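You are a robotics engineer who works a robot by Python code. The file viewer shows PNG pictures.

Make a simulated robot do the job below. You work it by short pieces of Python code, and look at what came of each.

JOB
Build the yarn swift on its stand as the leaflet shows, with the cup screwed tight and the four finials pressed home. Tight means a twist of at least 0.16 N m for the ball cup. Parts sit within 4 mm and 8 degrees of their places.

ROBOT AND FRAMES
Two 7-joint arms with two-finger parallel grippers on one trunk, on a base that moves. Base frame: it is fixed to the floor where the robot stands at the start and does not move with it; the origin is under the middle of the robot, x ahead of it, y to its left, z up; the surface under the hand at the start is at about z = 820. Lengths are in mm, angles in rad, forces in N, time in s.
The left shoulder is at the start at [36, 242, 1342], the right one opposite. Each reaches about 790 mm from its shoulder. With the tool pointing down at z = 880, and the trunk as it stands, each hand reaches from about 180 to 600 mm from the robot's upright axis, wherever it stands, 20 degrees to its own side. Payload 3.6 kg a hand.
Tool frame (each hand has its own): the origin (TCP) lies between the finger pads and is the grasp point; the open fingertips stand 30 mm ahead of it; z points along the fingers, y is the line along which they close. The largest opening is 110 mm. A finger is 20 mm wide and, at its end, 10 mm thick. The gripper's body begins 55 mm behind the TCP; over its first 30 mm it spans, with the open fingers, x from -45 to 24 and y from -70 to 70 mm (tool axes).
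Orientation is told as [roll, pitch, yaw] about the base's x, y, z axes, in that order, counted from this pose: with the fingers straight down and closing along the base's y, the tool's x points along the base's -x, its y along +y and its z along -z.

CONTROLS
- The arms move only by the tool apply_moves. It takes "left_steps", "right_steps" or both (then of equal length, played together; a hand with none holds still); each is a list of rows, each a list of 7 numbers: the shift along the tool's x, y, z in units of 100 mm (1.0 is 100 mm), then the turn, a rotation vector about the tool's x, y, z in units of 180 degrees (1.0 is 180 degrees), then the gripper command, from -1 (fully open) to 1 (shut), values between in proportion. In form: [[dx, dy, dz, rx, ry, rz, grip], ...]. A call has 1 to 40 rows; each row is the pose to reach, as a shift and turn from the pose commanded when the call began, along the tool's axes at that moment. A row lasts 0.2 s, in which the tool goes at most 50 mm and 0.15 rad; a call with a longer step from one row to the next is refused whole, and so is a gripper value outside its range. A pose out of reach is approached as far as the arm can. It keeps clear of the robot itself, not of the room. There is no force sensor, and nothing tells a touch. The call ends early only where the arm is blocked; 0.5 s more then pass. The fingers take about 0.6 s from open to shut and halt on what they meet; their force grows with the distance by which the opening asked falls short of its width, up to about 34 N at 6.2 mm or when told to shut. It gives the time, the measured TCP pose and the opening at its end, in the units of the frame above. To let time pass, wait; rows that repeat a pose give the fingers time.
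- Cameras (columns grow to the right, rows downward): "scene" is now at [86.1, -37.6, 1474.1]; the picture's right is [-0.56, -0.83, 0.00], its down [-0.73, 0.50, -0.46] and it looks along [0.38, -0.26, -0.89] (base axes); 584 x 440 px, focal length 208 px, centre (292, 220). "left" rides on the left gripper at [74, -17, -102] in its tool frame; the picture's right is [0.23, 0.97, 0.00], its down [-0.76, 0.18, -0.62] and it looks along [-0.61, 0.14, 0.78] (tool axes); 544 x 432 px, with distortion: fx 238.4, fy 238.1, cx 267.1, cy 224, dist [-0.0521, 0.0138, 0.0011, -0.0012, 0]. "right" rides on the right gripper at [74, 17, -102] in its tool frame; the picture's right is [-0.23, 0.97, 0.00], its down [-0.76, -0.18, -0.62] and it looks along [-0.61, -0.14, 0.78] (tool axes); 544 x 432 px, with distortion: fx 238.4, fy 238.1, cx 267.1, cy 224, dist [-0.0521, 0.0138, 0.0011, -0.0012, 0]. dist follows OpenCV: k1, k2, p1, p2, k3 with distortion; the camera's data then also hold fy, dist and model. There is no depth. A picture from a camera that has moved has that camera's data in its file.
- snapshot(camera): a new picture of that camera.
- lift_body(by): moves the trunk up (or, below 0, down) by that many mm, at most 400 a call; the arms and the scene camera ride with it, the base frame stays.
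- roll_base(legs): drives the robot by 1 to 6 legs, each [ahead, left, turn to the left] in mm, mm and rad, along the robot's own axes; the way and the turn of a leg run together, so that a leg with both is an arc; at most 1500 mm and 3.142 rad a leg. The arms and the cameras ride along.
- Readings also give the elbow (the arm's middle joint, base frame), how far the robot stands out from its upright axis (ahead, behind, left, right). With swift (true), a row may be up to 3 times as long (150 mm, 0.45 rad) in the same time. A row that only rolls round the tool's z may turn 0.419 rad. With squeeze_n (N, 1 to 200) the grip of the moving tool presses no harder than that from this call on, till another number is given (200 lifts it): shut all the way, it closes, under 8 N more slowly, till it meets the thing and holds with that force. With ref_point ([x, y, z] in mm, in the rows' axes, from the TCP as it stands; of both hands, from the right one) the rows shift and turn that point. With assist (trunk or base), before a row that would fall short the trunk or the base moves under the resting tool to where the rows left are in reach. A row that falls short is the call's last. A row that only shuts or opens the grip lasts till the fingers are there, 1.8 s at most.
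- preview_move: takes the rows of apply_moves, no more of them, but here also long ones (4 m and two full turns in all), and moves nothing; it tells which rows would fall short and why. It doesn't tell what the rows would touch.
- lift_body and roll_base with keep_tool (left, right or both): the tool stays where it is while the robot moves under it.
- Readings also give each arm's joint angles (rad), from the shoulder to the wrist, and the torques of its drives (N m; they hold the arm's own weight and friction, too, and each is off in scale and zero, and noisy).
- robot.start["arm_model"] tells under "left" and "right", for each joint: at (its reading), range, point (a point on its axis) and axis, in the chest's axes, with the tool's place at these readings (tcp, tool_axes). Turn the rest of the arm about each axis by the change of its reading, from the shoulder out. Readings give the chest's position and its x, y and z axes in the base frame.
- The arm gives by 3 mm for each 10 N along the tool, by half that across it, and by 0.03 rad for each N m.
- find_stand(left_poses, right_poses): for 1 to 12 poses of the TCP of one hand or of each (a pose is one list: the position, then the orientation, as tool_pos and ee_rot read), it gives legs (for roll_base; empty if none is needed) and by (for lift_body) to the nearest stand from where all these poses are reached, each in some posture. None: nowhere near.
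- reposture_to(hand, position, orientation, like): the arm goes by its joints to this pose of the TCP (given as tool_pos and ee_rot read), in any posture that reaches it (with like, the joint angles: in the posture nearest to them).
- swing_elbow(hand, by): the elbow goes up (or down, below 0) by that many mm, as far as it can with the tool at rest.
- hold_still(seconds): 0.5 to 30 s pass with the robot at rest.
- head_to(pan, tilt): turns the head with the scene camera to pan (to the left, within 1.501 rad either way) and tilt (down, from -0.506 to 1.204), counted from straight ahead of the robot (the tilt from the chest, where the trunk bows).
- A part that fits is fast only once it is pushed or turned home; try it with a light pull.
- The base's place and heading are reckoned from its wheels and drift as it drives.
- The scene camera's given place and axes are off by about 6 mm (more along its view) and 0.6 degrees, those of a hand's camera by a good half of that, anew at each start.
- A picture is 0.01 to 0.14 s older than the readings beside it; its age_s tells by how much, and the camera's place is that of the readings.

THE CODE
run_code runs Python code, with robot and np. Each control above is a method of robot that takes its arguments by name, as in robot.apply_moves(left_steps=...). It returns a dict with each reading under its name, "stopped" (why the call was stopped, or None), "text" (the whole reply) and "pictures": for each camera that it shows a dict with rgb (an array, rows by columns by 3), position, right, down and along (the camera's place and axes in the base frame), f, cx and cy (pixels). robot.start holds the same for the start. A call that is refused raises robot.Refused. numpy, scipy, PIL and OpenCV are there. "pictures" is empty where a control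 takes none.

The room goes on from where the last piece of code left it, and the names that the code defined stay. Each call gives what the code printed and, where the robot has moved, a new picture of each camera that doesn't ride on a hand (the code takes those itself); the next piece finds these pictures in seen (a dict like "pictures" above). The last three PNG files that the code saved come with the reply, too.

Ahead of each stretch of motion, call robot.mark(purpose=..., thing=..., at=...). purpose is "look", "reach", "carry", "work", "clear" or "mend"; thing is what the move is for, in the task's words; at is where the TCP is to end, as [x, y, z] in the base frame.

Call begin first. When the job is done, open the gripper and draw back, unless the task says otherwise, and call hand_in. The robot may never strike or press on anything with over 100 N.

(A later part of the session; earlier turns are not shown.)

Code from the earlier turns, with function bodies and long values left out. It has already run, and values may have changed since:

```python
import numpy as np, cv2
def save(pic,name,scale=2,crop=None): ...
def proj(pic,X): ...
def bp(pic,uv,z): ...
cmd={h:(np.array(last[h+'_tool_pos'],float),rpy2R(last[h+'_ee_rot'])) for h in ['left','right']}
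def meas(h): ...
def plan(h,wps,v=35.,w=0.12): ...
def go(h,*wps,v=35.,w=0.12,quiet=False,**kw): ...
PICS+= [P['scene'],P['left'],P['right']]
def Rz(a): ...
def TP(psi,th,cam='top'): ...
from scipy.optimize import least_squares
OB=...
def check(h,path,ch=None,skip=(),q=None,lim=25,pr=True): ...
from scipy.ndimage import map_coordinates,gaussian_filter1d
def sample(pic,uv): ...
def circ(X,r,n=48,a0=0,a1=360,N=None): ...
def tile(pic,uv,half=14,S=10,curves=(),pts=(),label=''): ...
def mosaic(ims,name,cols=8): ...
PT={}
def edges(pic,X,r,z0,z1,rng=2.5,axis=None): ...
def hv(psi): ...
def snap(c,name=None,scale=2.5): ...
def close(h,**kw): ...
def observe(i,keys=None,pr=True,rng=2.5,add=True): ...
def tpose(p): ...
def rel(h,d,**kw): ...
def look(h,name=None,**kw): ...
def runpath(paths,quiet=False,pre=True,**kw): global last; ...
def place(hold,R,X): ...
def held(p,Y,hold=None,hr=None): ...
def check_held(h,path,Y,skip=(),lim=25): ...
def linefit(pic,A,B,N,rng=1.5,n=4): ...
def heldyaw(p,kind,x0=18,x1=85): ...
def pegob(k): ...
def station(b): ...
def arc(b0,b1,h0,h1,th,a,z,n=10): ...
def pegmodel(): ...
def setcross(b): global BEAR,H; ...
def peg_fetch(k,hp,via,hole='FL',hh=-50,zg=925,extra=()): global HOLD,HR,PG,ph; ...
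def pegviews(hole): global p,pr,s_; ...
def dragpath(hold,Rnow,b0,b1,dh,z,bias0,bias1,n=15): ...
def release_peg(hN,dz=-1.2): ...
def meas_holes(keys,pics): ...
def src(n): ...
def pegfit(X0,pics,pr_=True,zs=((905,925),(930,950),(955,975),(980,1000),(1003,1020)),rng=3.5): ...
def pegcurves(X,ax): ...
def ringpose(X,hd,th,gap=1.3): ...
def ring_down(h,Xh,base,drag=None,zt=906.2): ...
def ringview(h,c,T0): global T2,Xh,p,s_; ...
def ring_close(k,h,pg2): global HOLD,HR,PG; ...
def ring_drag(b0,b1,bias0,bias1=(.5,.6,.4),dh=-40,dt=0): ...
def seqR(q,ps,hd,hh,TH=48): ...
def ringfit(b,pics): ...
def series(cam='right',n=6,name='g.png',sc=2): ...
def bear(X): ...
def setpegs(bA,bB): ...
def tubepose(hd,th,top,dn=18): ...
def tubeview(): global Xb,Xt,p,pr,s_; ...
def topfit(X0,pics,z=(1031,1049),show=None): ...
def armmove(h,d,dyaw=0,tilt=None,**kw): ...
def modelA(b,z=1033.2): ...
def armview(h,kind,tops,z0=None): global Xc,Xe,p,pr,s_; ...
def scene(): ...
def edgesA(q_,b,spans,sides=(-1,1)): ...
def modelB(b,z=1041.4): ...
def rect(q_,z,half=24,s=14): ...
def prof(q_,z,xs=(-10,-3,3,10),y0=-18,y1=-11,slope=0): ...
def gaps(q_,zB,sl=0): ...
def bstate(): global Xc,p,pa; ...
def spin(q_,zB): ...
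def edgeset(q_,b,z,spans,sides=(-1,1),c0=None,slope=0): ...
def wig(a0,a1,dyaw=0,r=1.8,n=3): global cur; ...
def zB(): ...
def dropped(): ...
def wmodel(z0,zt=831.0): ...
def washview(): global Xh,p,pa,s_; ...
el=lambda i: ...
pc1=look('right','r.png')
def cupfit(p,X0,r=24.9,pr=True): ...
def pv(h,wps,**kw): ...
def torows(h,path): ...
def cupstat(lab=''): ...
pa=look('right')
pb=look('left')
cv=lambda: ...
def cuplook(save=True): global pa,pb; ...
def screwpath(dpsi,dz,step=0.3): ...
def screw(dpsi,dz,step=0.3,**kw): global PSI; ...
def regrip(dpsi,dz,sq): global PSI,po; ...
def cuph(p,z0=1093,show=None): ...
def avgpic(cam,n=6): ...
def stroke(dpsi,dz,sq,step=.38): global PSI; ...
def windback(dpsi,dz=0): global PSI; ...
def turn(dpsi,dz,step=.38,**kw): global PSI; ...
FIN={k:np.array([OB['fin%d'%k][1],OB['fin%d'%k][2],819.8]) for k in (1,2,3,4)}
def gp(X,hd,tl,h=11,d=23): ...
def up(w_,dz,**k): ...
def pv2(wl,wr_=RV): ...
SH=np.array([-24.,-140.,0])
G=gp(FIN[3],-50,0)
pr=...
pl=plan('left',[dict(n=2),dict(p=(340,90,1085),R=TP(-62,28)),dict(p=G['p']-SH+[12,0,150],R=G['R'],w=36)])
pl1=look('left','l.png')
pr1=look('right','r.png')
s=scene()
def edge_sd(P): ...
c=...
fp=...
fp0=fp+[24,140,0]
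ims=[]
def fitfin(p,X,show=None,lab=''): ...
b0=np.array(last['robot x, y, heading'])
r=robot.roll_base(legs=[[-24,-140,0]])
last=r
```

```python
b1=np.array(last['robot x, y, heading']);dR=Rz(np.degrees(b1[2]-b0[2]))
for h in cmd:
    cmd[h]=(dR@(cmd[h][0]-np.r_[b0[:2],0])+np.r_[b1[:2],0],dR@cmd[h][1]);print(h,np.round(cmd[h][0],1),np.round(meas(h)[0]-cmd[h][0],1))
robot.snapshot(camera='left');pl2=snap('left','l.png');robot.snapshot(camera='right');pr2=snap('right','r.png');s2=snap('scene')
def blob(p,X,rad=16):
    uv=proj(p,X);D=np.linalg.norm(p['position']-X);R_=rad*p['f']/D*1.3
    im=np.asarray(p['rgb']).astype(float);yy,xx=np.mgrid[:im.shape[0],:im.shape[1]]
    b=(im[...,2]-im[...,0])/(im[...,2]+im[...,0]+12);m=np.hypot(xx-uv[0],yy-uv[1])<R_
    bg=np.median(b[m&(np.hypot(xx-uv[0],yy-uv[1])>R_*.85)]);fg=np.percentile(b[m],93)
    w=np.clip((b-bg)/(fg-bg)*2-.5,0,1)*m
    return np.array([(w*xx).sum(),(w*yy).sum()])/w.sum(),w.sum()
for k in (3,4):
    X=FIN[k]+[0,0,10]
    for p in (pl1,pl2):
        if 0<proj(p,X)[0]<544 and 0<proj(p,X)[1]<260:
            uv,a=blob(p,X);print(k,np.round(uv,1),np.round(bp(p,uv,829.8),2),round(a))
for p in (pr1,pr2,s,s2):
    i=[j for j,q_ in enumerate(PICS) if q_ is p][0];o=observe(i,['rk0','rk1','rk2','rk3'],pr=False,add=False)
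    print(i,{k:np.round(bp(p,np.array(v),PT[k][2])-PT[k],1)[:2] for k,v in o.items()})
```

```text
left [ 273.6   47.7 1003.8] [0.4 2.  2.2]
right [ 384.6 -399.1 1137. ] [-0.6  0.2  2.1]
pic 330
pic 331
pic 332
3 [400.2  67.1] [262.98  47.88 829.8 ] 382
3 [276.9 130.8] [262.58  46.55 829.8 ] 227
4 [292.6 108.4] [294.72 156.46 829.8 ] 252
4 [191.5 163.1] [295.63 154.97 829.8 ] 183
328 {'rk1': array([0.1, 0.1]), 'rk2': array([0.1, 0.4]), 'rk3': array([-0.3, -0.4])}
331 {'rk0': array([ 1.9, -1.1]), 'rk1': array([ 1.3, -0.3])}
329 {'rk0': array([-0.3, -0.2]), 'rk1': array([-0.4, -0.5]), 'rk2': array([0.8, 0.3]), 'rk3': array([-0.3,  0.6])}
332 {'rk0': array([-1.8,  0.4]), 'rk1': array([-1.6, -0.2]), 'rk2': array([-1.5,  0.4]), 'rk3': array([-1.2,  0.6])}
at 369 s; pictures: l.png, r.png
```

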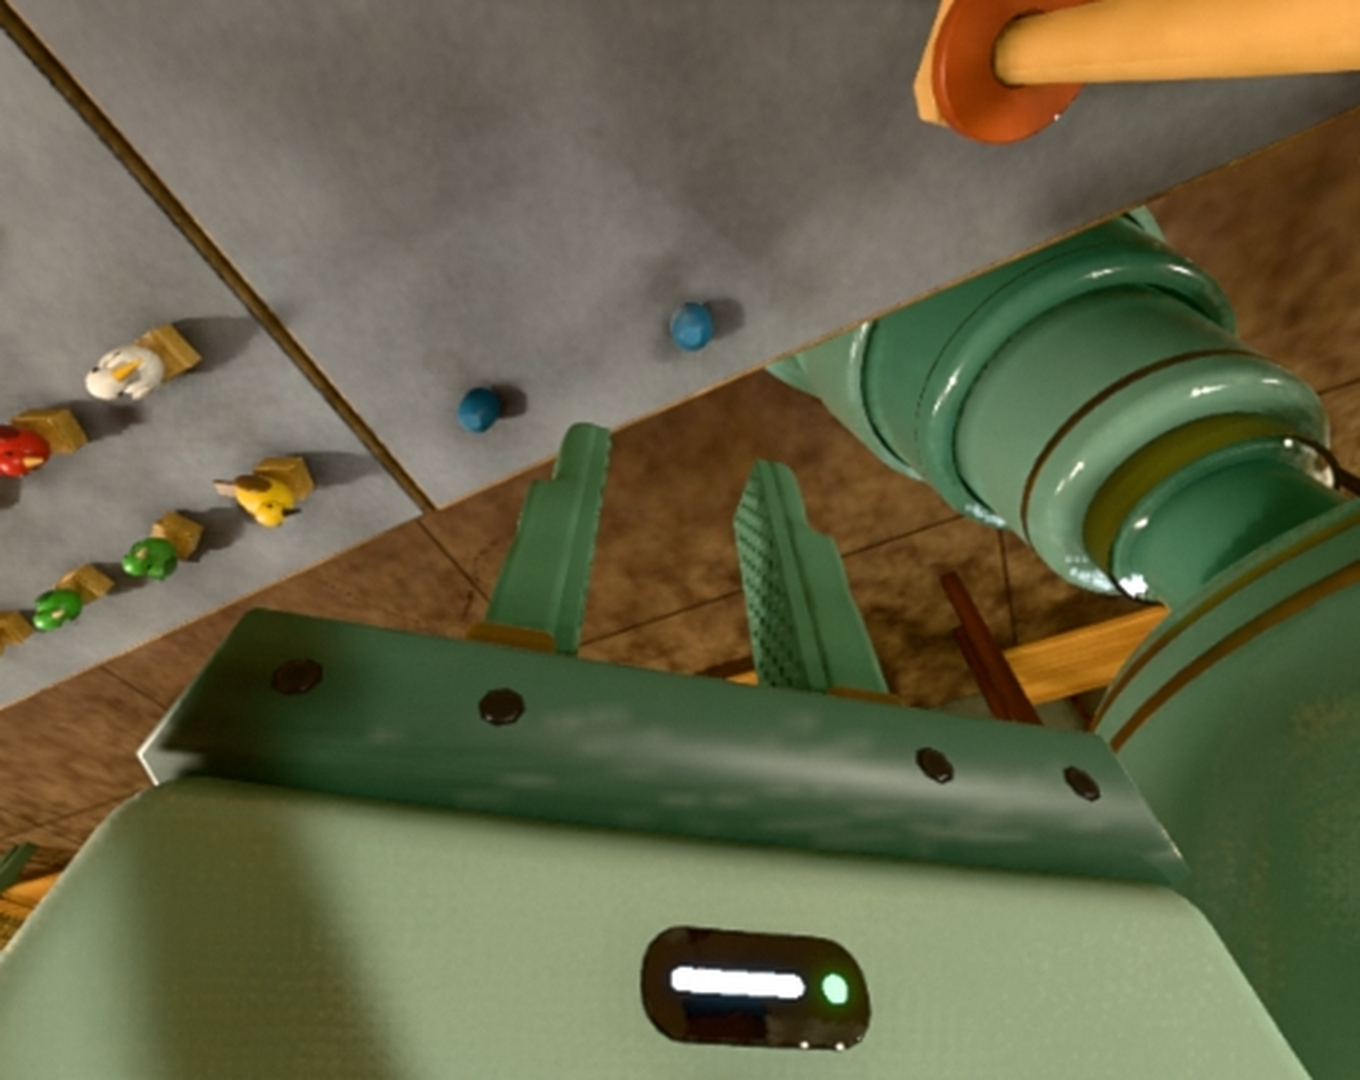

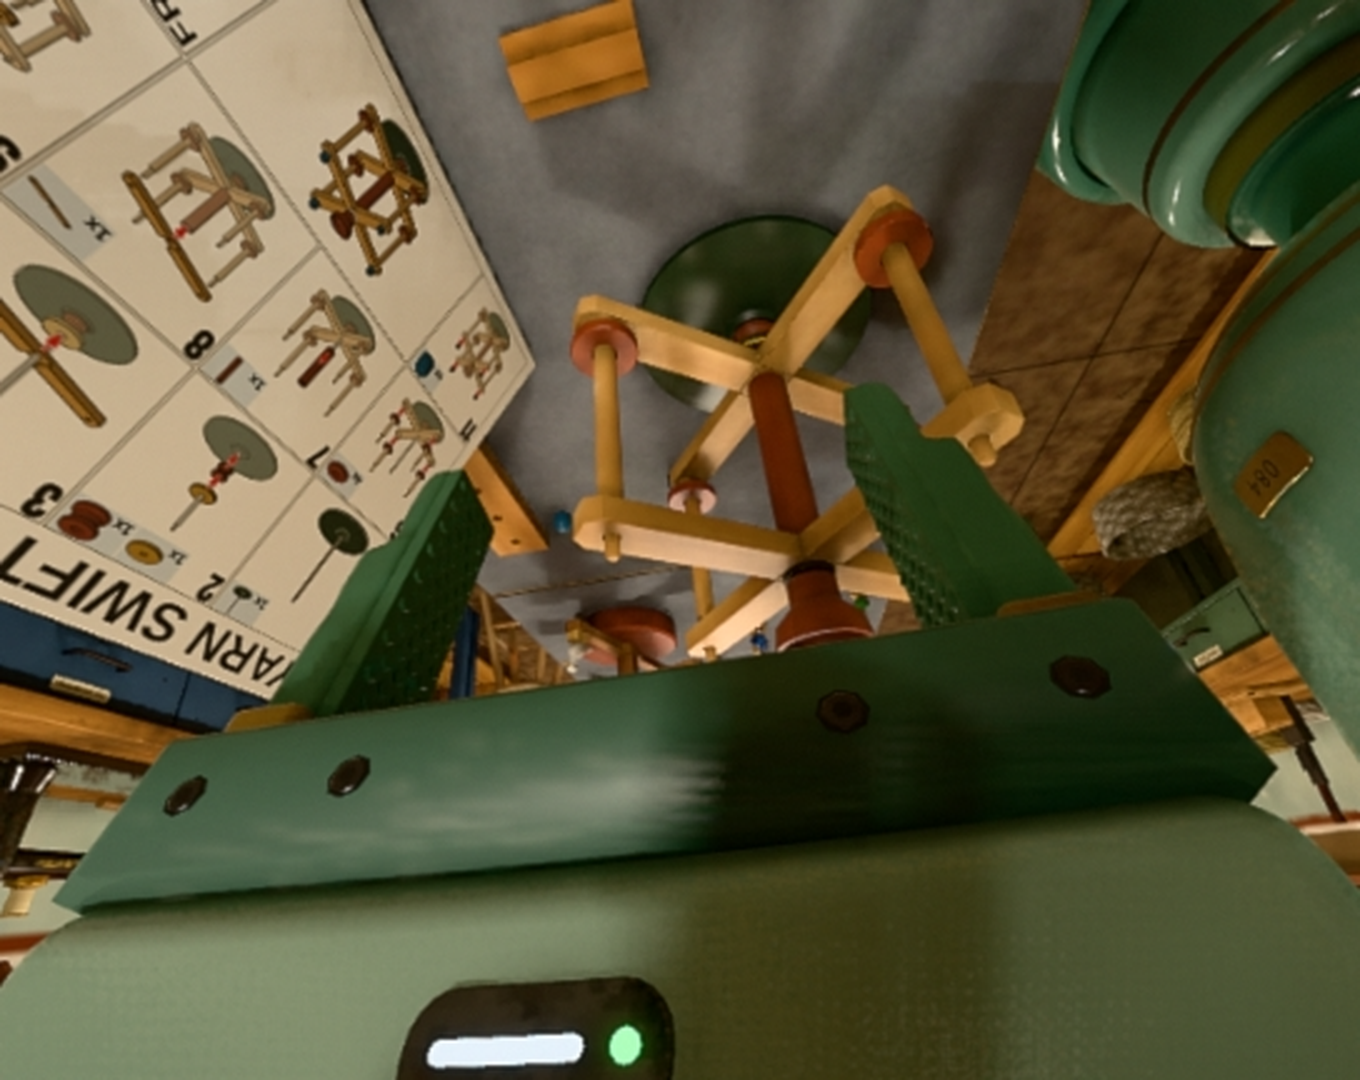

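```python
FIN[3]=np.array([262.5,46.8,819.8]);FIN[4]=np.array([295.3,155.5,819.8])
Rg=TP(-50,0)
pl=plan('left',[dict(p=FIN[3]+[0.3,-.5,62],R=Rg,w=34)]);check('left',pl,skip=('table','fin3'))
runpath({'left':pl});pf=look('left')
X=FIN[3].copy();uv,a=blob(pf,X+[0,0,10]);print(bp(pf,uv,829.8))
X[:2]=bp(pf,uv,829.8)[:2]
cv=[circ(X,9,30)[0],circ(X+[0,0,10],9,30)[0],circ(X+[0,0,20],5,20)[0]]
ims=[tile(pf,uv,26,12),tile(pf,uv,26,12,cv),tile(PICS[287],proj(PICS[287],FIN[4]+[0,0,10]),17,18),tile(PICS[282],proj(PICS[282],FIN[1]+[0,0,10]),17,18),tile(PICS[283],proj(PICS[283],FIN[2]+[0,0,10]),17,18),tile(pr1,(104,52),17,18)]
mosaic(ims,'m.png',3)
```

```text
rows 4 ikerr 0.0 margin [1.39 1.15 0.46 0.22 1.33 1.47 0.94] min|j6| 1.3 qend [ 1.3   0.75 -2.1   2.1   1.28 -1.3  -2.06] elbow [ 245.  296. 1218.]
  clear: []
left pos [262.3  46.9 884.7] rpy [ -0.2  -0.3 129.8] w 33.6 err [-0.5  0.6  2.9] [ 0.33  0.05 -0.23] q [ 1.35  0.73 -2.16  2.12  1.27 -1.26 -2.04] elb [252.7, 290.1, 1227.7]
t 370.3 stopped None chest [-2.6, -139.5, 1313.6]
pic 333
located 333 0 d [0. 0. 0.] [0. 0. 0.] vs cmd [-0.5  0.6  2.9] rms None
[263.46903444  45.63696186 829.8       ]
at 370 s; pictures: scene, m.png
```

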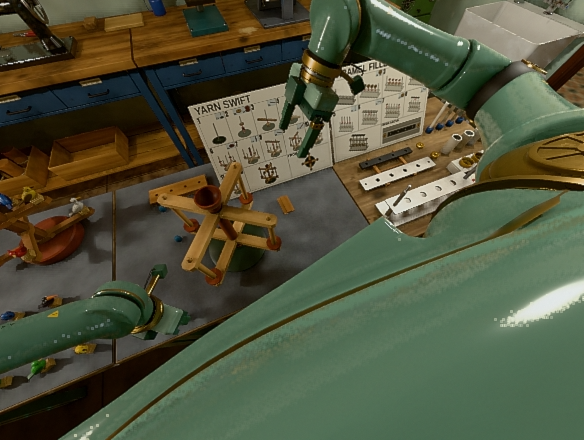

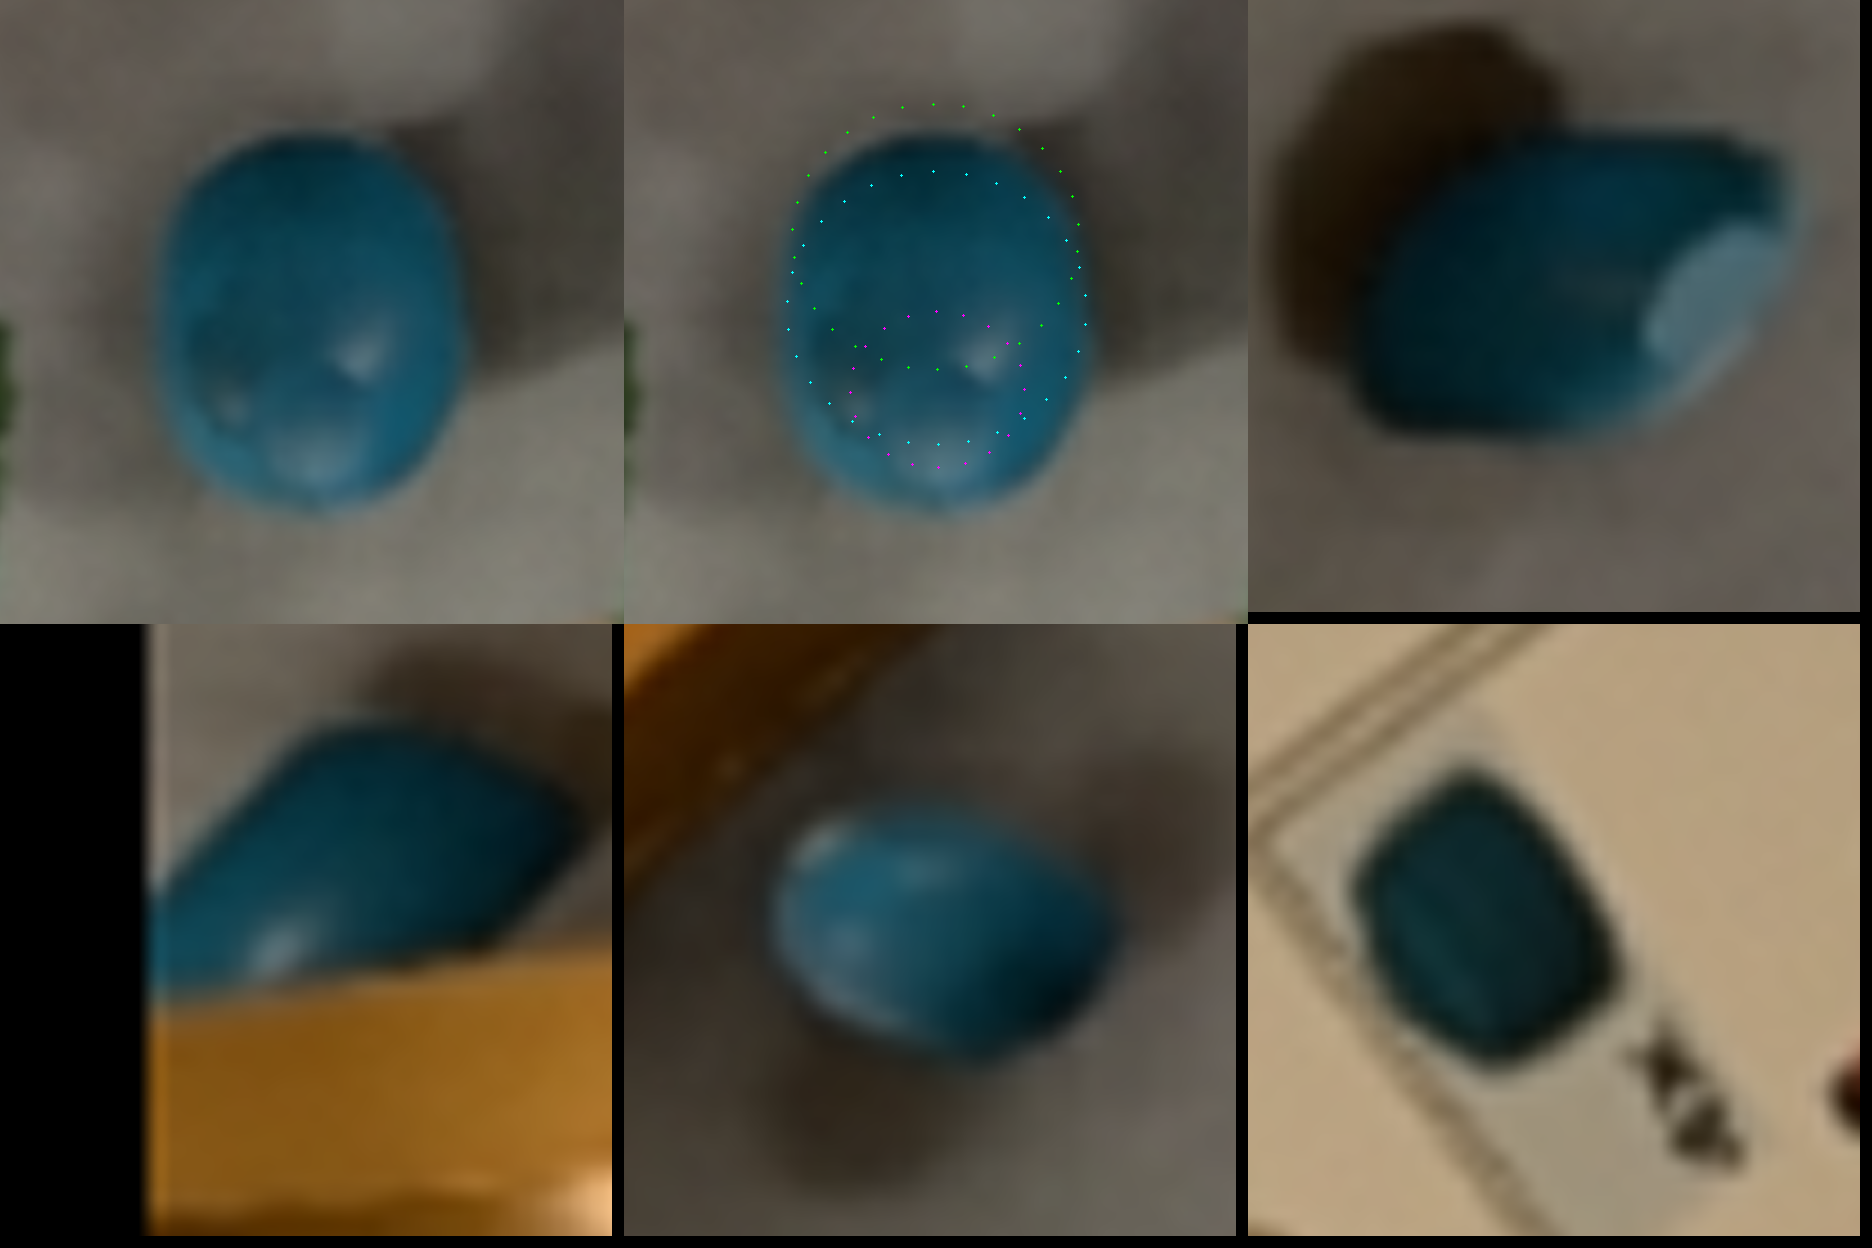

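```python
def contour(p,uv,half):
    S=6;im=tile(p,uv,half,S).astype(float)
    b=im[...,2]*.8+im[...,1]*.2-im[...,0];b=b/(cv2.GaussianBlur(im.sum(2),(0,0),3*S)/3+25)
    n=b.shape[0];c=n//2;fg=np.median(b[c-4*S:c+4*S,c-4*S:c+4*S]);bg=np.median(np.r_[b[0],b[-1],b[:,0],b[:,-1]])
    m=(b>bg+(fg-bg)*.45).astype(np.uint8);_,lab=cv2.connectedComponents(m);m=(lab==lab[c,c]).astype(np.uint8)
    cs=max(cv2.findContours(m,cv2.RETR_EXTERNAL,cv2.CHAIN_APPROX_NONE)[0],key=len)[:,0]
    return cs/S+np.array(uv)-half
DIRS=np.stack([np.cos(np.linspace(0,2*np.pi,36,endpoint=False)),np.sin(np.linspace(0,2*np.pi,36,endpoint=False))],1)
AN=np.linspace(0,2*np.pi,40,endpoint=False)
def finpts(X,prof,R=np.eye(3)):
    return np.concatenate([np.c_[r_*np.cos(AN),r_*np.sin(AN),np.full(40,z_)] for z_,r_ in prof])@R.T+X
obs=[]
for p,k in ((pf,3),(pl2,3),(pl1,3),(pl1,4),(pl2,4),(PICS[287],4),(PICS[283],2)):
    uv,a=blob(p,FIN[k]+[0,0,11]);cs=contour(p,uv,int(np.sqrt(a)*1.0+5));obs.append((p,k,(cs@DIRS.T).max(0),cs,uv))
def mk(x): return [(0,x[1]),(x[0]*.25,x[2]),(x[0]*.5,x[3]),(x[0]*.75,x[4]),(x[0],x[5])]
def f(x):
    return np.concatenate([((proj(p,finpts(FIN[k]+[x[6+2*i],x[7+2*i],0],mk(x)))@DIRS.T).max(0)-sp) for i,(p,k,sp,cs,uv) in enumerate(obs)])
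s_=least_squares(f,np.r_[22,7.5,9,9.2,8.5,5.5,np.zeros(2*len(obs))],loss='soft_l1',f_scale=.3);x=s_.x
print(np.round(x[:6],2),np.sqrt((s_.fun**2).mean()));PROF=mk(x);FH=x[0]
for i,(p,k,sp,cs,uv) in enumerate(obs): print(k,np.round(FIN[k][:2]+x[6+2*i:8+2*i],2))
mosaic([tile(p,uv,20,12,[finpts(FIN[k]+[x[6+2*i],x[7+2*i],0],PROF)]) for i,(p,k,sp,cs,uv) in enumerate(obs)],'m.png',4)
```

```text
[19.53  8.73  9.44  9.38  8.52  3.06] 0.4533175990532782
3 [261.91  46.96]
3 [262.22  47.11]
3 [261.86  47.22]
4 [293.97 156.9 ]
4 [294.95 157.44]
4 [294.07 157.88]
2 [638.52 -14.08]
at 370 s; pictures: m.png
```

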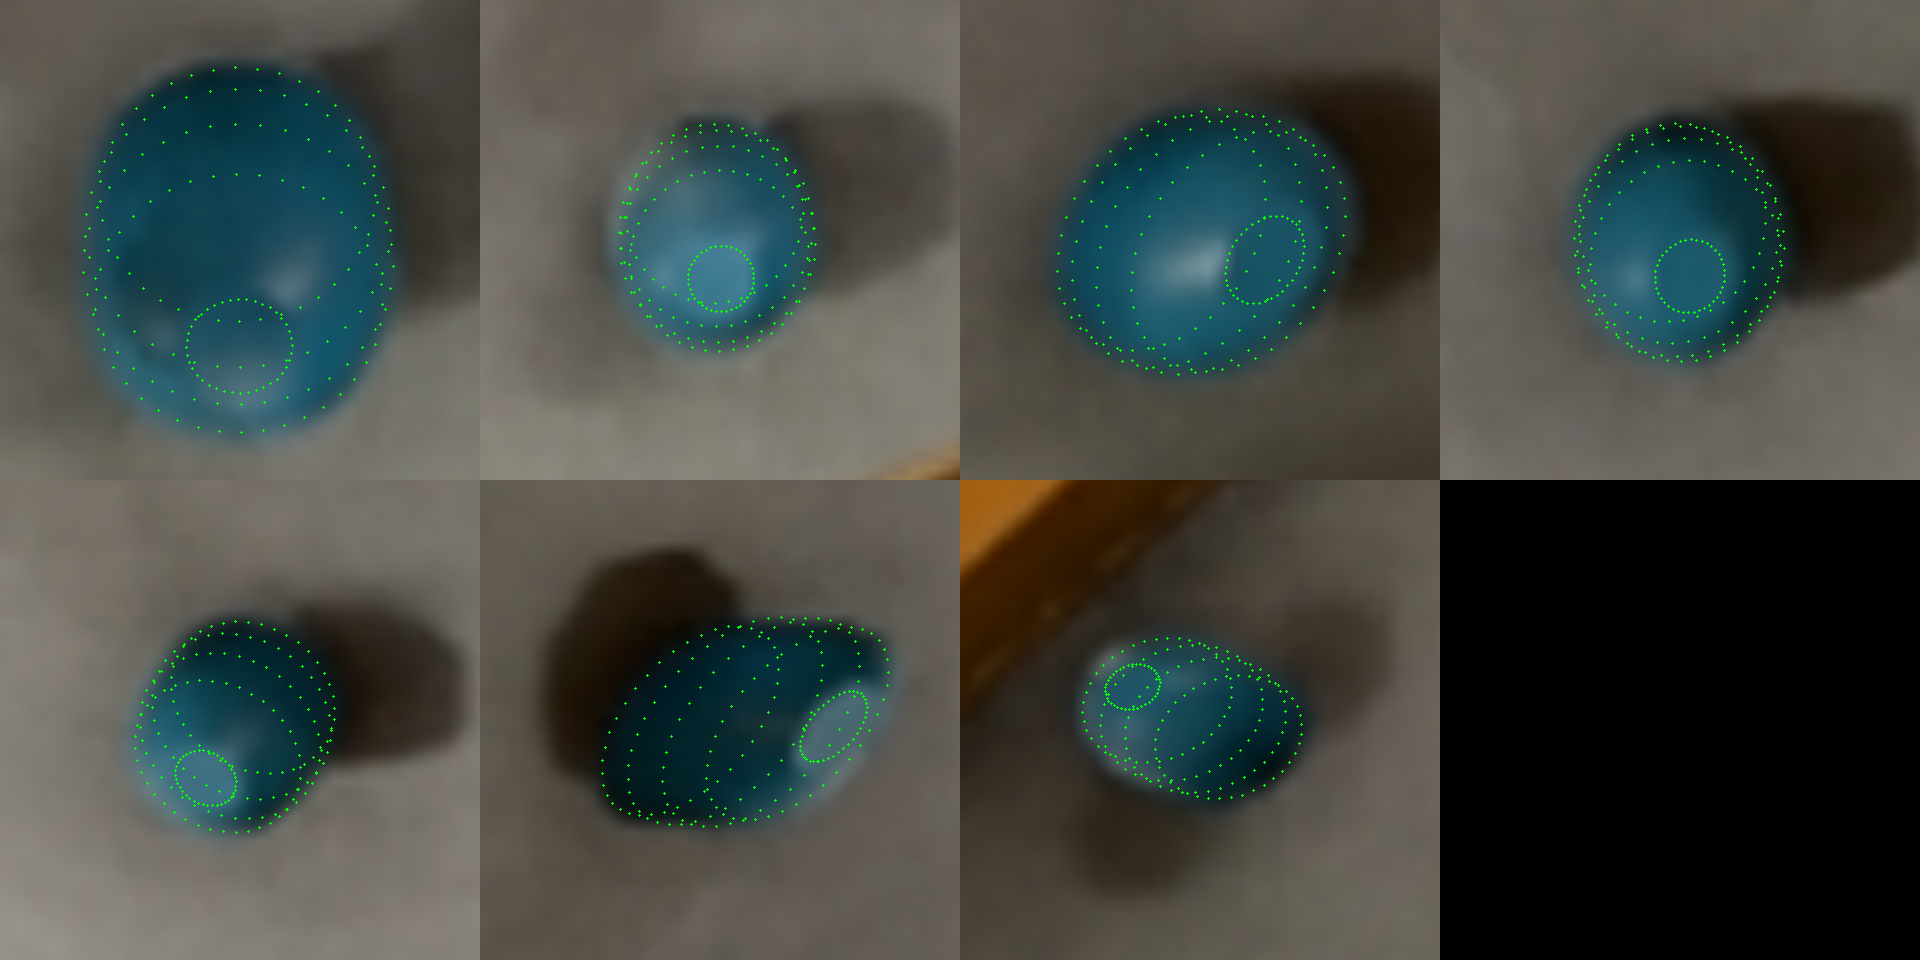

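```python
def mk(x): return [(0,x[1]),(x[0]*.2,x[2]),(x[0]*.45,x[3]),(x[0]*.78,x[4]),(x[0],4.4)]
tops={1:(600+120-480,282),4:(209,777-480),5:(836-480,727-480)}
def f(x):
    o=[((proj(p,finpts(FIN[k]+[x[6+2*i],x[7+2*i],0],mk(x)))@DIRS.T).max(0)-sp) for i,(p,k,sp,cs,uv) in enumerate(obs)]
    for i,t_ in tops.items():
        p,k,sp,cs,uv=obs[i];o.append(2*(proj(p,FIN[k]+[x[6+2*i],x[7+2*i],x[0]])-(uv-20+np.array(t_)/12)))
    return np.concatenate(o)
s_=least_squares(f,np.r_[22,7.5,9,9.4,8.,5.5,np.zeros(2*len(obs))],loss='soft_l1',f_scale=.3);x=s_.x
print(np.round(x[:5],2),np.sqrt((s_.fun**2).mean()));PROF=mk(x);FH=x[0]
for i,(p,k,sp,cs,uv) in enumerate(obs): print(k,np.round(FIN[k][:2]+x[6+2*i:8+2*i],2))
FIN[3][:2]+=np.mean([x[6:8],x[8:10]],0);FIN[4][:2]+=x[14:16];FIN[2][:2]+=x[18:20]
def finfit(p,X,use=None,pr=True,R=np.eye(3)):
    uv,a=blob(p,X+R@[0,0,10]);cs=contour(p,uv,int(np.sqrt(a)*1.0+5));sp=(cs@DIRS.T).max(0);w_=np.ones(36) if use is None else use
    s_=least_squares(lambda d:w_*((proj(p,finpts(X+[d[0],d[1],0],PROF,R))@DIRS.T).max(0)-sp),[0,0.],loss='soft_l1',f_scale=.3)
    X=X+[*s_.x,0];pt,Rt=tpose(p)
    if pr: print('finial',np.round(X,2),'rms',round(np.sqrt((s_.fun**2).mean()),2),'tool',np.round(Rt.T@(X-pt),2))
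    return X
go('left',dict(p=FIN[3]+[0.4,-.6,31.0],v=16,w=30))
pf2=look('left');X=finfit(pf2,FIN[3])
mosaic([tile(pf2,proj(pf2,X+[0,0,10]),50,8,[finpts(X,PROF)])],'m.png')
```

```text
[19.05  9.04  9.4   9.49  8.12] 0.45865838464063396
3 [261.61  47.12]
3 [261.9   47.35]
3 [261.57  46.97]
4 [293.67 156.98]
4 [294.92 157.73]
4 [294.09 158.34]
2 [638.89 -14.1 ]
left pos [263.5  47.  854.1] rpy [ -0.1  -0.3 129.8] w 29.7 err [1.3 0.4 3.3] [ 0.26  0.14 -0.23] q [ 1.28  0.7  -2.16  2.03  1.21 -1.21 -2.06] elb [249.8, 282.4, 1209.2]
t 371.3 stopped None chest [-2.5, -139.5, 1313.6]
pic 334
located 334 0 d [0. 0. 0.] [0. 0. 0.] vs cmd [1.34 0.36 3.3 ] rms None
finial [262.34  46.74 819.8 ] rms 0.57 tool [-0.37  1.1  34.3 ]
at 371 s; pictures: scene, m.png
```

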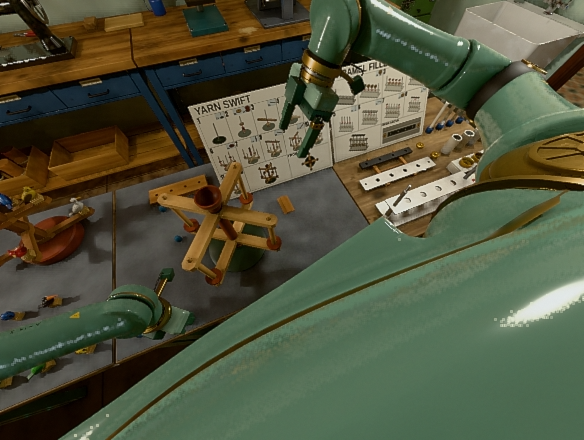

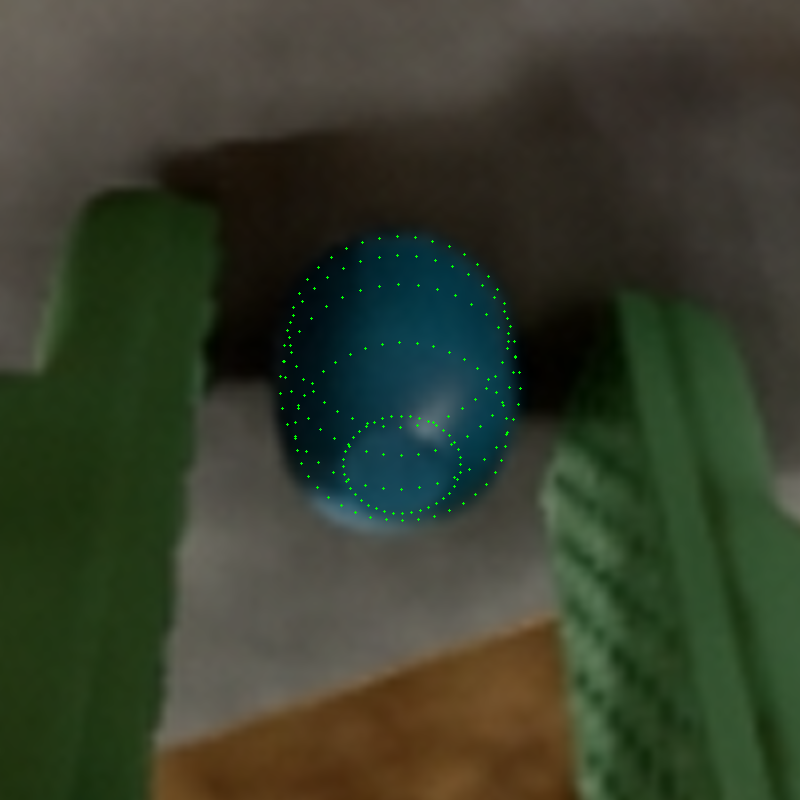

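```python
go('left',dict(p=cmd['left'][0]+cmd['left'][1]@[-.4,.6,1.2],w=26),quiet=True)
close('left',squeeze_n=32)
pf3=look('left');print(last['left_joint torques'])
PROF=[(0,9.0),(3.5,9.7),(8,9.9),(12,9.6),(16,8.3),(19.7,4.4)];FH=19.7
use=((DIRS@[0,1])**2>.5)*1.0+.15
X=finfit(pf3,X,use)
pt,Rt=tpose(pf3);HOLD=Rt.T@(X-pt);HR=Rt.T.copy()
mosaic([tile(pf3,proj(pf3,X+[0,0,10]),40,10,[finpts(X,PROF)]),tile(pf3,proj(pf3,X+[0,0,10]),40,10)],'m.png')
```

```text
left pos [260.9  48.2 852.3] rpy [ -0.3   0.2 129.7] w 17.7 err [-0.5  1.6  2.7] [ 0.09 -0.37 -0.28] q [ 1.27  0.7  -2.17  2.03  1.2  -1.2  -2.06] elb [250.6, 286.6, 1207.4]
t 372.9 stopped None chest [-2.4, -139.6, 1313.6]
pic 335
located 335 0 d [0. 0. 0.] [0. 0. 0.] vs cmd [-0.54  1.64  2.7 ] rms None
[9.55, 0.32, 4.57, 3.16, -0.25, 0.27, 0.04]
finial [260.26  47.93 819.8 ] rms 0.62 tool [-0.3   0.86 32.49]
at 373 s; pictures: scene, m.png
```

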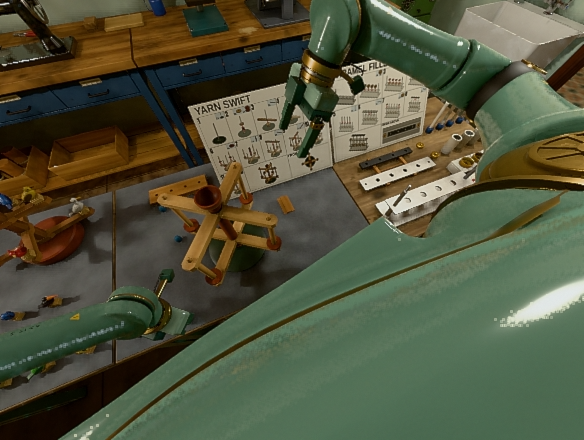

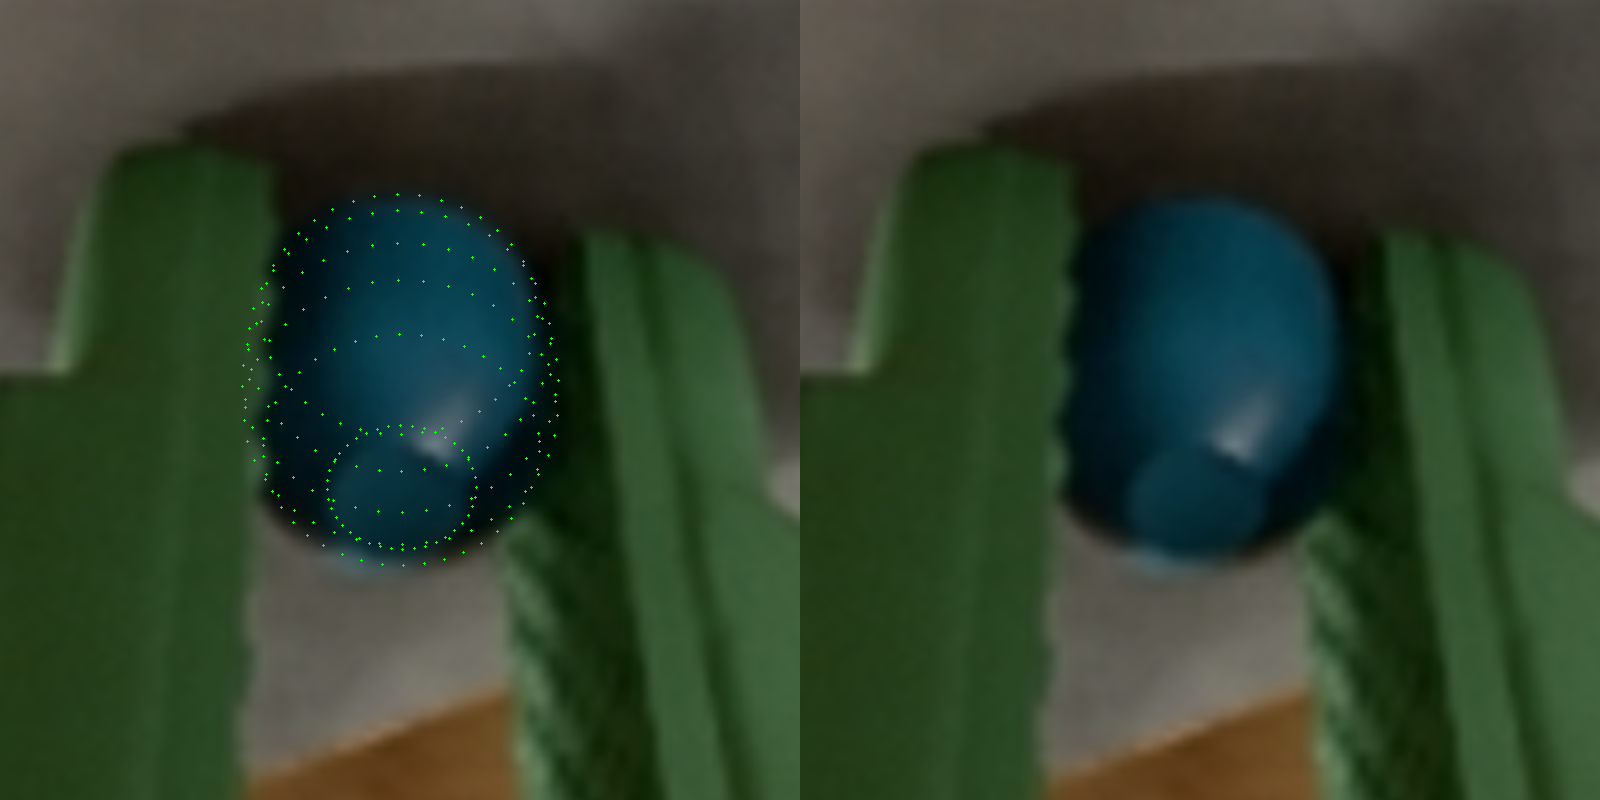

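```python
PROF=[(0,8.8),(3.5,9.6),(8,9.9),(12,9.6),(16.5,8.2),(21.8,4.3)];FH=21.8
OB.pop('fin3',None)
TT={'FR':np.array([458.5,-262.7,1053.6]),'NL':np.array([289,-80.5,1053.6]),'FL':np.array([464.5,-85,1053.6]),'NR':np.array([282.7,-257.9,1053.6])}
R1=TP(-70,0);P1=place(HOLD,R1,TT['NR']+[0,0,14])
pl=plan('left',[dict(p=(264,46,890)),dict(p=(275,35,1010),R=TP(-53,0)),dict(p=(286,5,1092),R=TP(-57,0)),dict(p=(286,-45,1110),R=TP(-60,0)),dict(p=P1+[0,35,8],R=TP(-68,0)),dict(p=P1,R=R1,v=20)])
check('left',pl,skip=('table',));YF=finpts(HOLD*0,[(32.5,10),(11,8)]);check_held('left',pl,YF,skip=('table',))
robot.mark(purpose='carry',thing='first finial',at=[float(x) for x in place(HOLD,R1,TT['NR']-[0,0,10])])
runpath({'left':pl})
def both():
    global pa,pb
    robot.snapshot(camera='left');pb=snap('left');robot.snapshot(camera='right');pa=snap('right')
both()
def fview(T,name='m.png',cams=None):
    B=held(pb,[0,0,0]);Rf=tpose(pb)[1]@HR;ims=[]
    for p in (cams or (pb,pa)):
        hf=30*p['f']/np.linalg.norm(p['position']-T)
        cv=[finpts(B,[PROF[0],PROF[2],PROF[-1]],Rf),circ(T,3,16)[0],circ(T-[0,0,11.3],4,16)[0]]
        ims+=[tile(p,proj(p,(B+T)/2+[0,0,3]),hf,240.01/hf,cv)[:480,:480],tile(p,proj(p,(B+T)/2+[0,0,3]),hf,240.01/hf)[:480,:480]]
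    mosaic(ims,name,4);return B
print(fview(TT['NR']));save(pb,'l.png',2)
```

```text
rows 19 ikerr 0.0 margin [1.09 0.24 0.44 0.16 0.69 1.23 0.92] min|j6| 1.26 qend [ 1.76 -0.16 -1.75  1.66  2.17 -1.63 -2.08] elbow [ 319.   24. 1347.]
  clear: [(('fing', 'PNR'), 15, 18), (('fing', 'PNL'), 25, 12)]
  clear: [(('held', 'PNR'), 13, 18), (('held', 'PNL'), 22, 11)]
left pos [ 281.1 -258.7 1101.6] rpy [ -0.5  -0.1 109.8] w 17.7 err [-2.5 -0.8  1.5] [ 0.21 -0.41 -0.22] q [ 1.83 -0.18 -1.79  1.67  2.2  -1.55 -2.11] elb [314.7, 20.1, 1364.0]
t 377.1 stopped None chest [-2.7, -138.6, 1310.2]
pic 336
pic 337
[ 280.41887769 -258.58937631 1069.09980631]
at 377 s; pictures: scene, m.png, l.png
```

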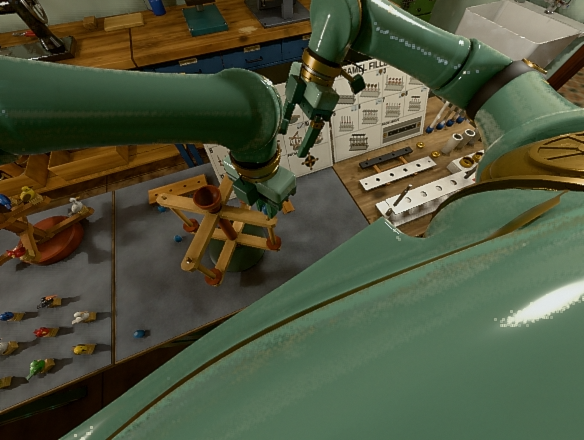

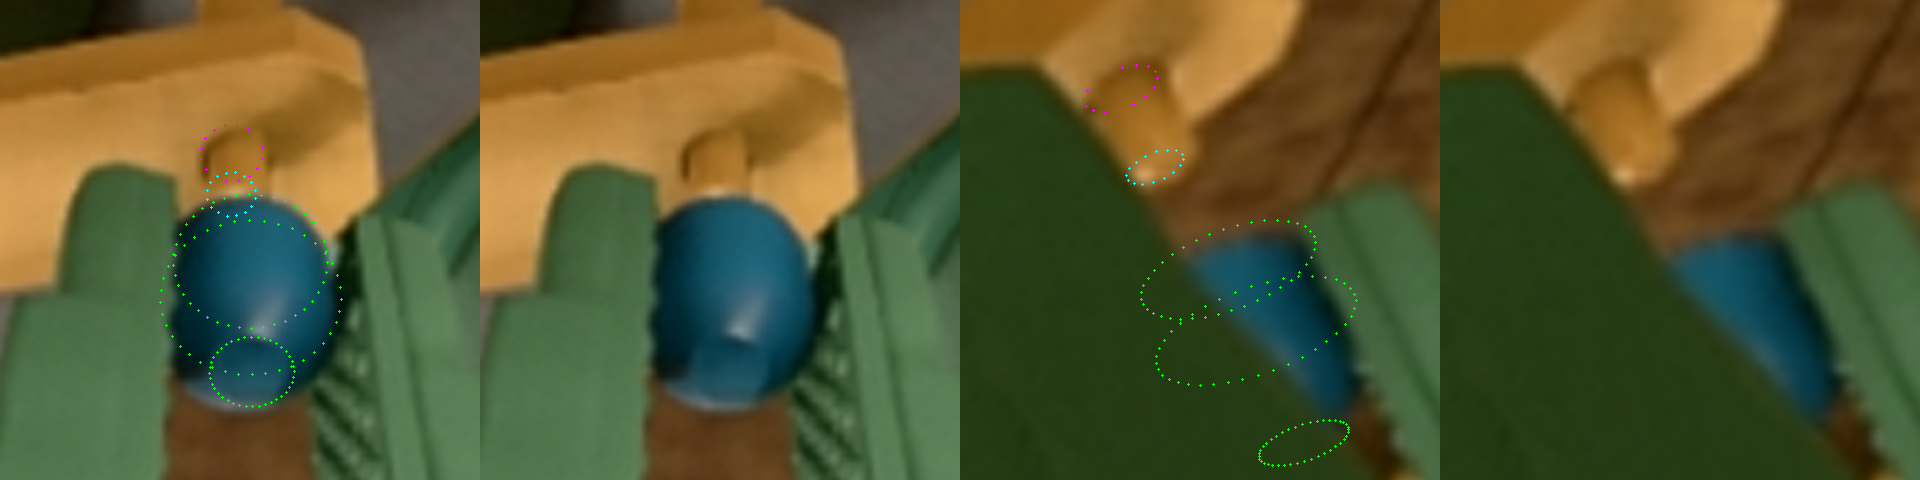

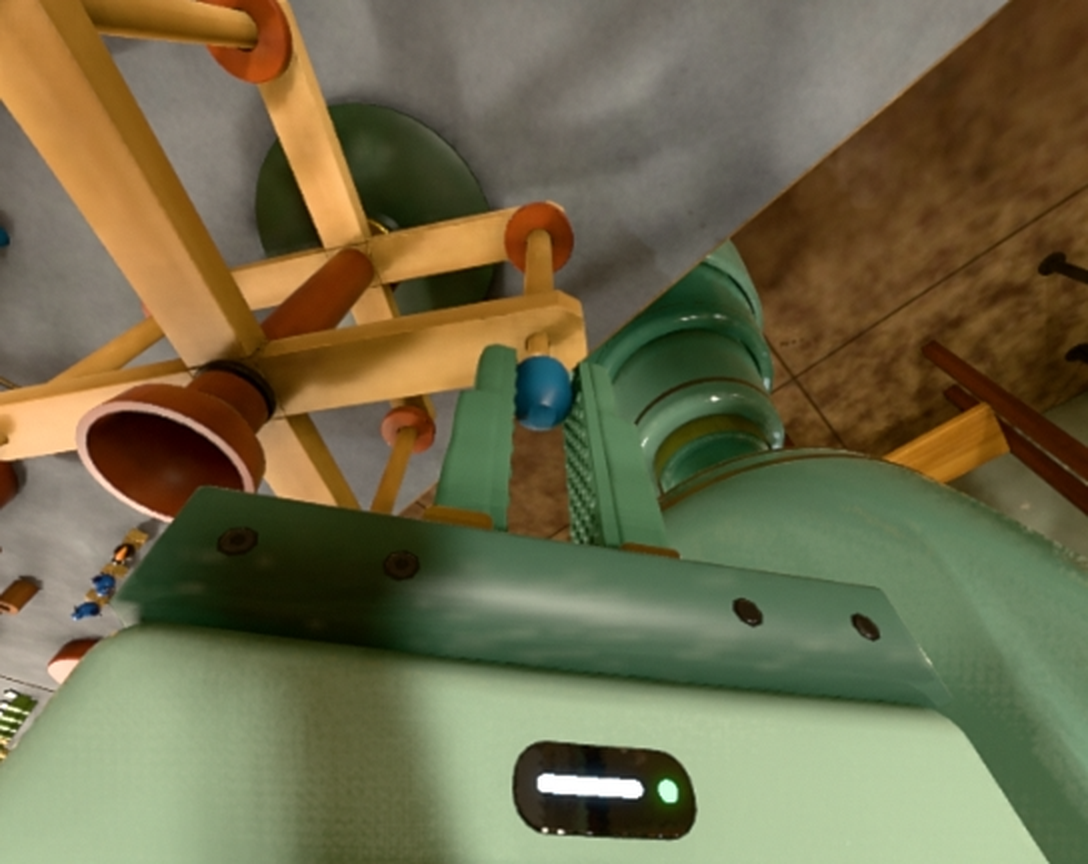

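```python
def pegrel(p,T,zs=(1043,1049)):
    """peg place as this camera sees it: sideways from the tenon's edges, along the view from the rim of its hole"""
    X=T.copy()
    for it in range(2):
        o,hw,U=edges(p,X,4,*zs,1.8);X=X+U*o
    d=p['position']-X;b=np.degrees(np.arctan2(d[1],d[0]));V=hv(b)
    C,D=circ(np.r_[X[:2],1042.3],4.3,15,b-50,b+50);s=np.linspace(-2.5,2.5,51)
    I=sample(p,proj(p,C[:,None]+s[None,:,None]*V)).sum(2).mean(0);g=gaussian_filter1d(I,2,order=1,mode='nearest')
    j=g.argmax();print('lat hw',round(hw,2),'along',round(s[j],2),np.round(I[::5]))
    return X,V,s[j]
X,V,sa=pegrel(pb,TT['NR']);print(X,V)
print(edges(pa,TT['NR'],4,1043,1051,2.5))
B=held(pb,[0,0,0]);print('finial',B,'corr lat only',X-B)
```

```text
lat hw 4.08 along -0.9 [256. 250. 259. 280. 305. 320. 323. 325. 332. 342. 352.]
[ 282.51992353 -258.01229157 1053.6       ] [ 0.53140654 -0.84711693  0.        ]
(-0.6562133375555277, 4.175998486472308, array([0.96765169, 0.25228993, 0.        ]))
finial [ 280.41887769 -258.58937631 1069.09980631] corr lat only [  2.10104584   0.57708474 -15.49980631]
at 377 s; pictures: none, as the robot has not moved
```

```python
TT['NR'][:2]=(282.2,-257.5)
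def fstat(lab=''):
    p,R=meas('left');B=p+R@HOLD
    print(lab,'bottom',np.round(B,2),'cmd z',round((cmd['left'][0]+cmd['left'][1]@HOLD)[2],1),'err',np.round(p-cmd['left'][0],2),'w',last['left_grip_width'],'tq',last['left_joint torques'],'t',last['clock'])
    return (p-cmd['left'][0])[2]
go('left',rel('left',(1.8,1.1,-13.5),v=6),quiet=True);fstat()
both();print(fview(TT['NR']));P_above=(pa,pb)
```

```text
bottom [ 282.82 -255.79 1055.1 ] cmd z 1054.1 err [-1.91  0.89  1.01] w 17.7 tq [11.87, 1.32, 6.66, -0.52, -0.42, 0.29, 0.11] t 378.1
pic 338
pic 339
[ 282.81887769 -255.78937631 1055.09980631]
at 378 s; pictures: scene, m.png
```

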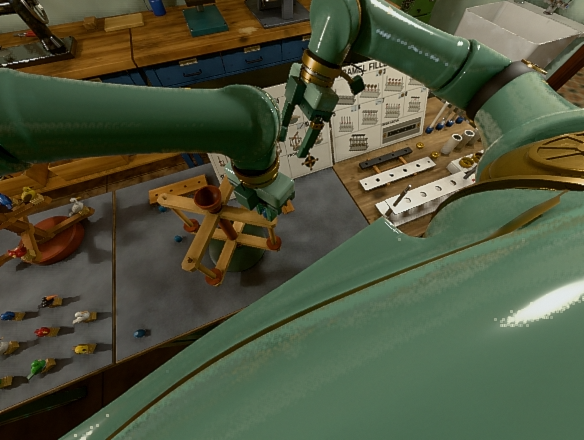

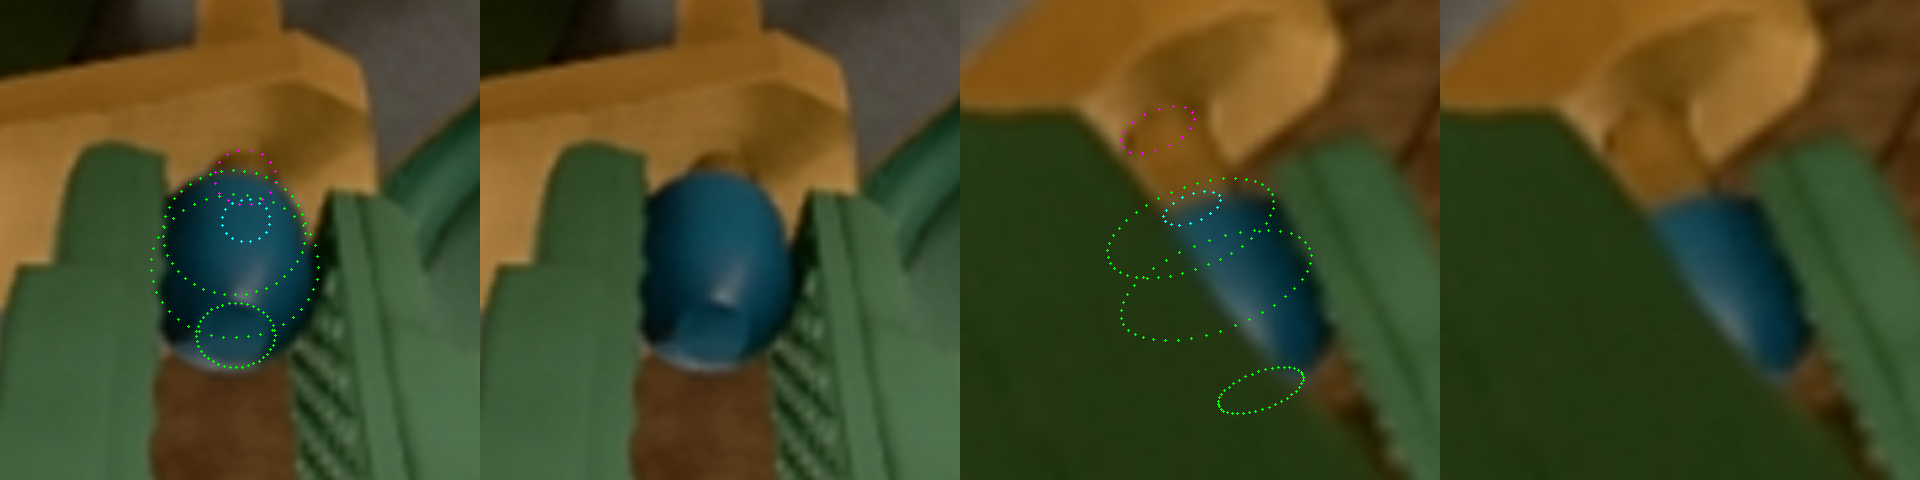

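```python
go('left',rel('left',(-.6,-1.0,-1)),rel('left',(-.6,-1.0,-4),v=1.5),quiet=True);e=fstat()
both();print(fview(TT['NR']))
```

```text
bottom [ 281.52 -258.39 1051.5 ] cmd z 1050.1 err [-2.61 -0.71  1.41] w 17.7 tq [12.03, 0.86, 6.77, -0.81, -0.42, 0.26, 0.06] t 378.9
pic 340
pic 341
[ 281.51887769 -258.38937631 1051.49980631]
at 379 s; pictures: scene, m.png
```

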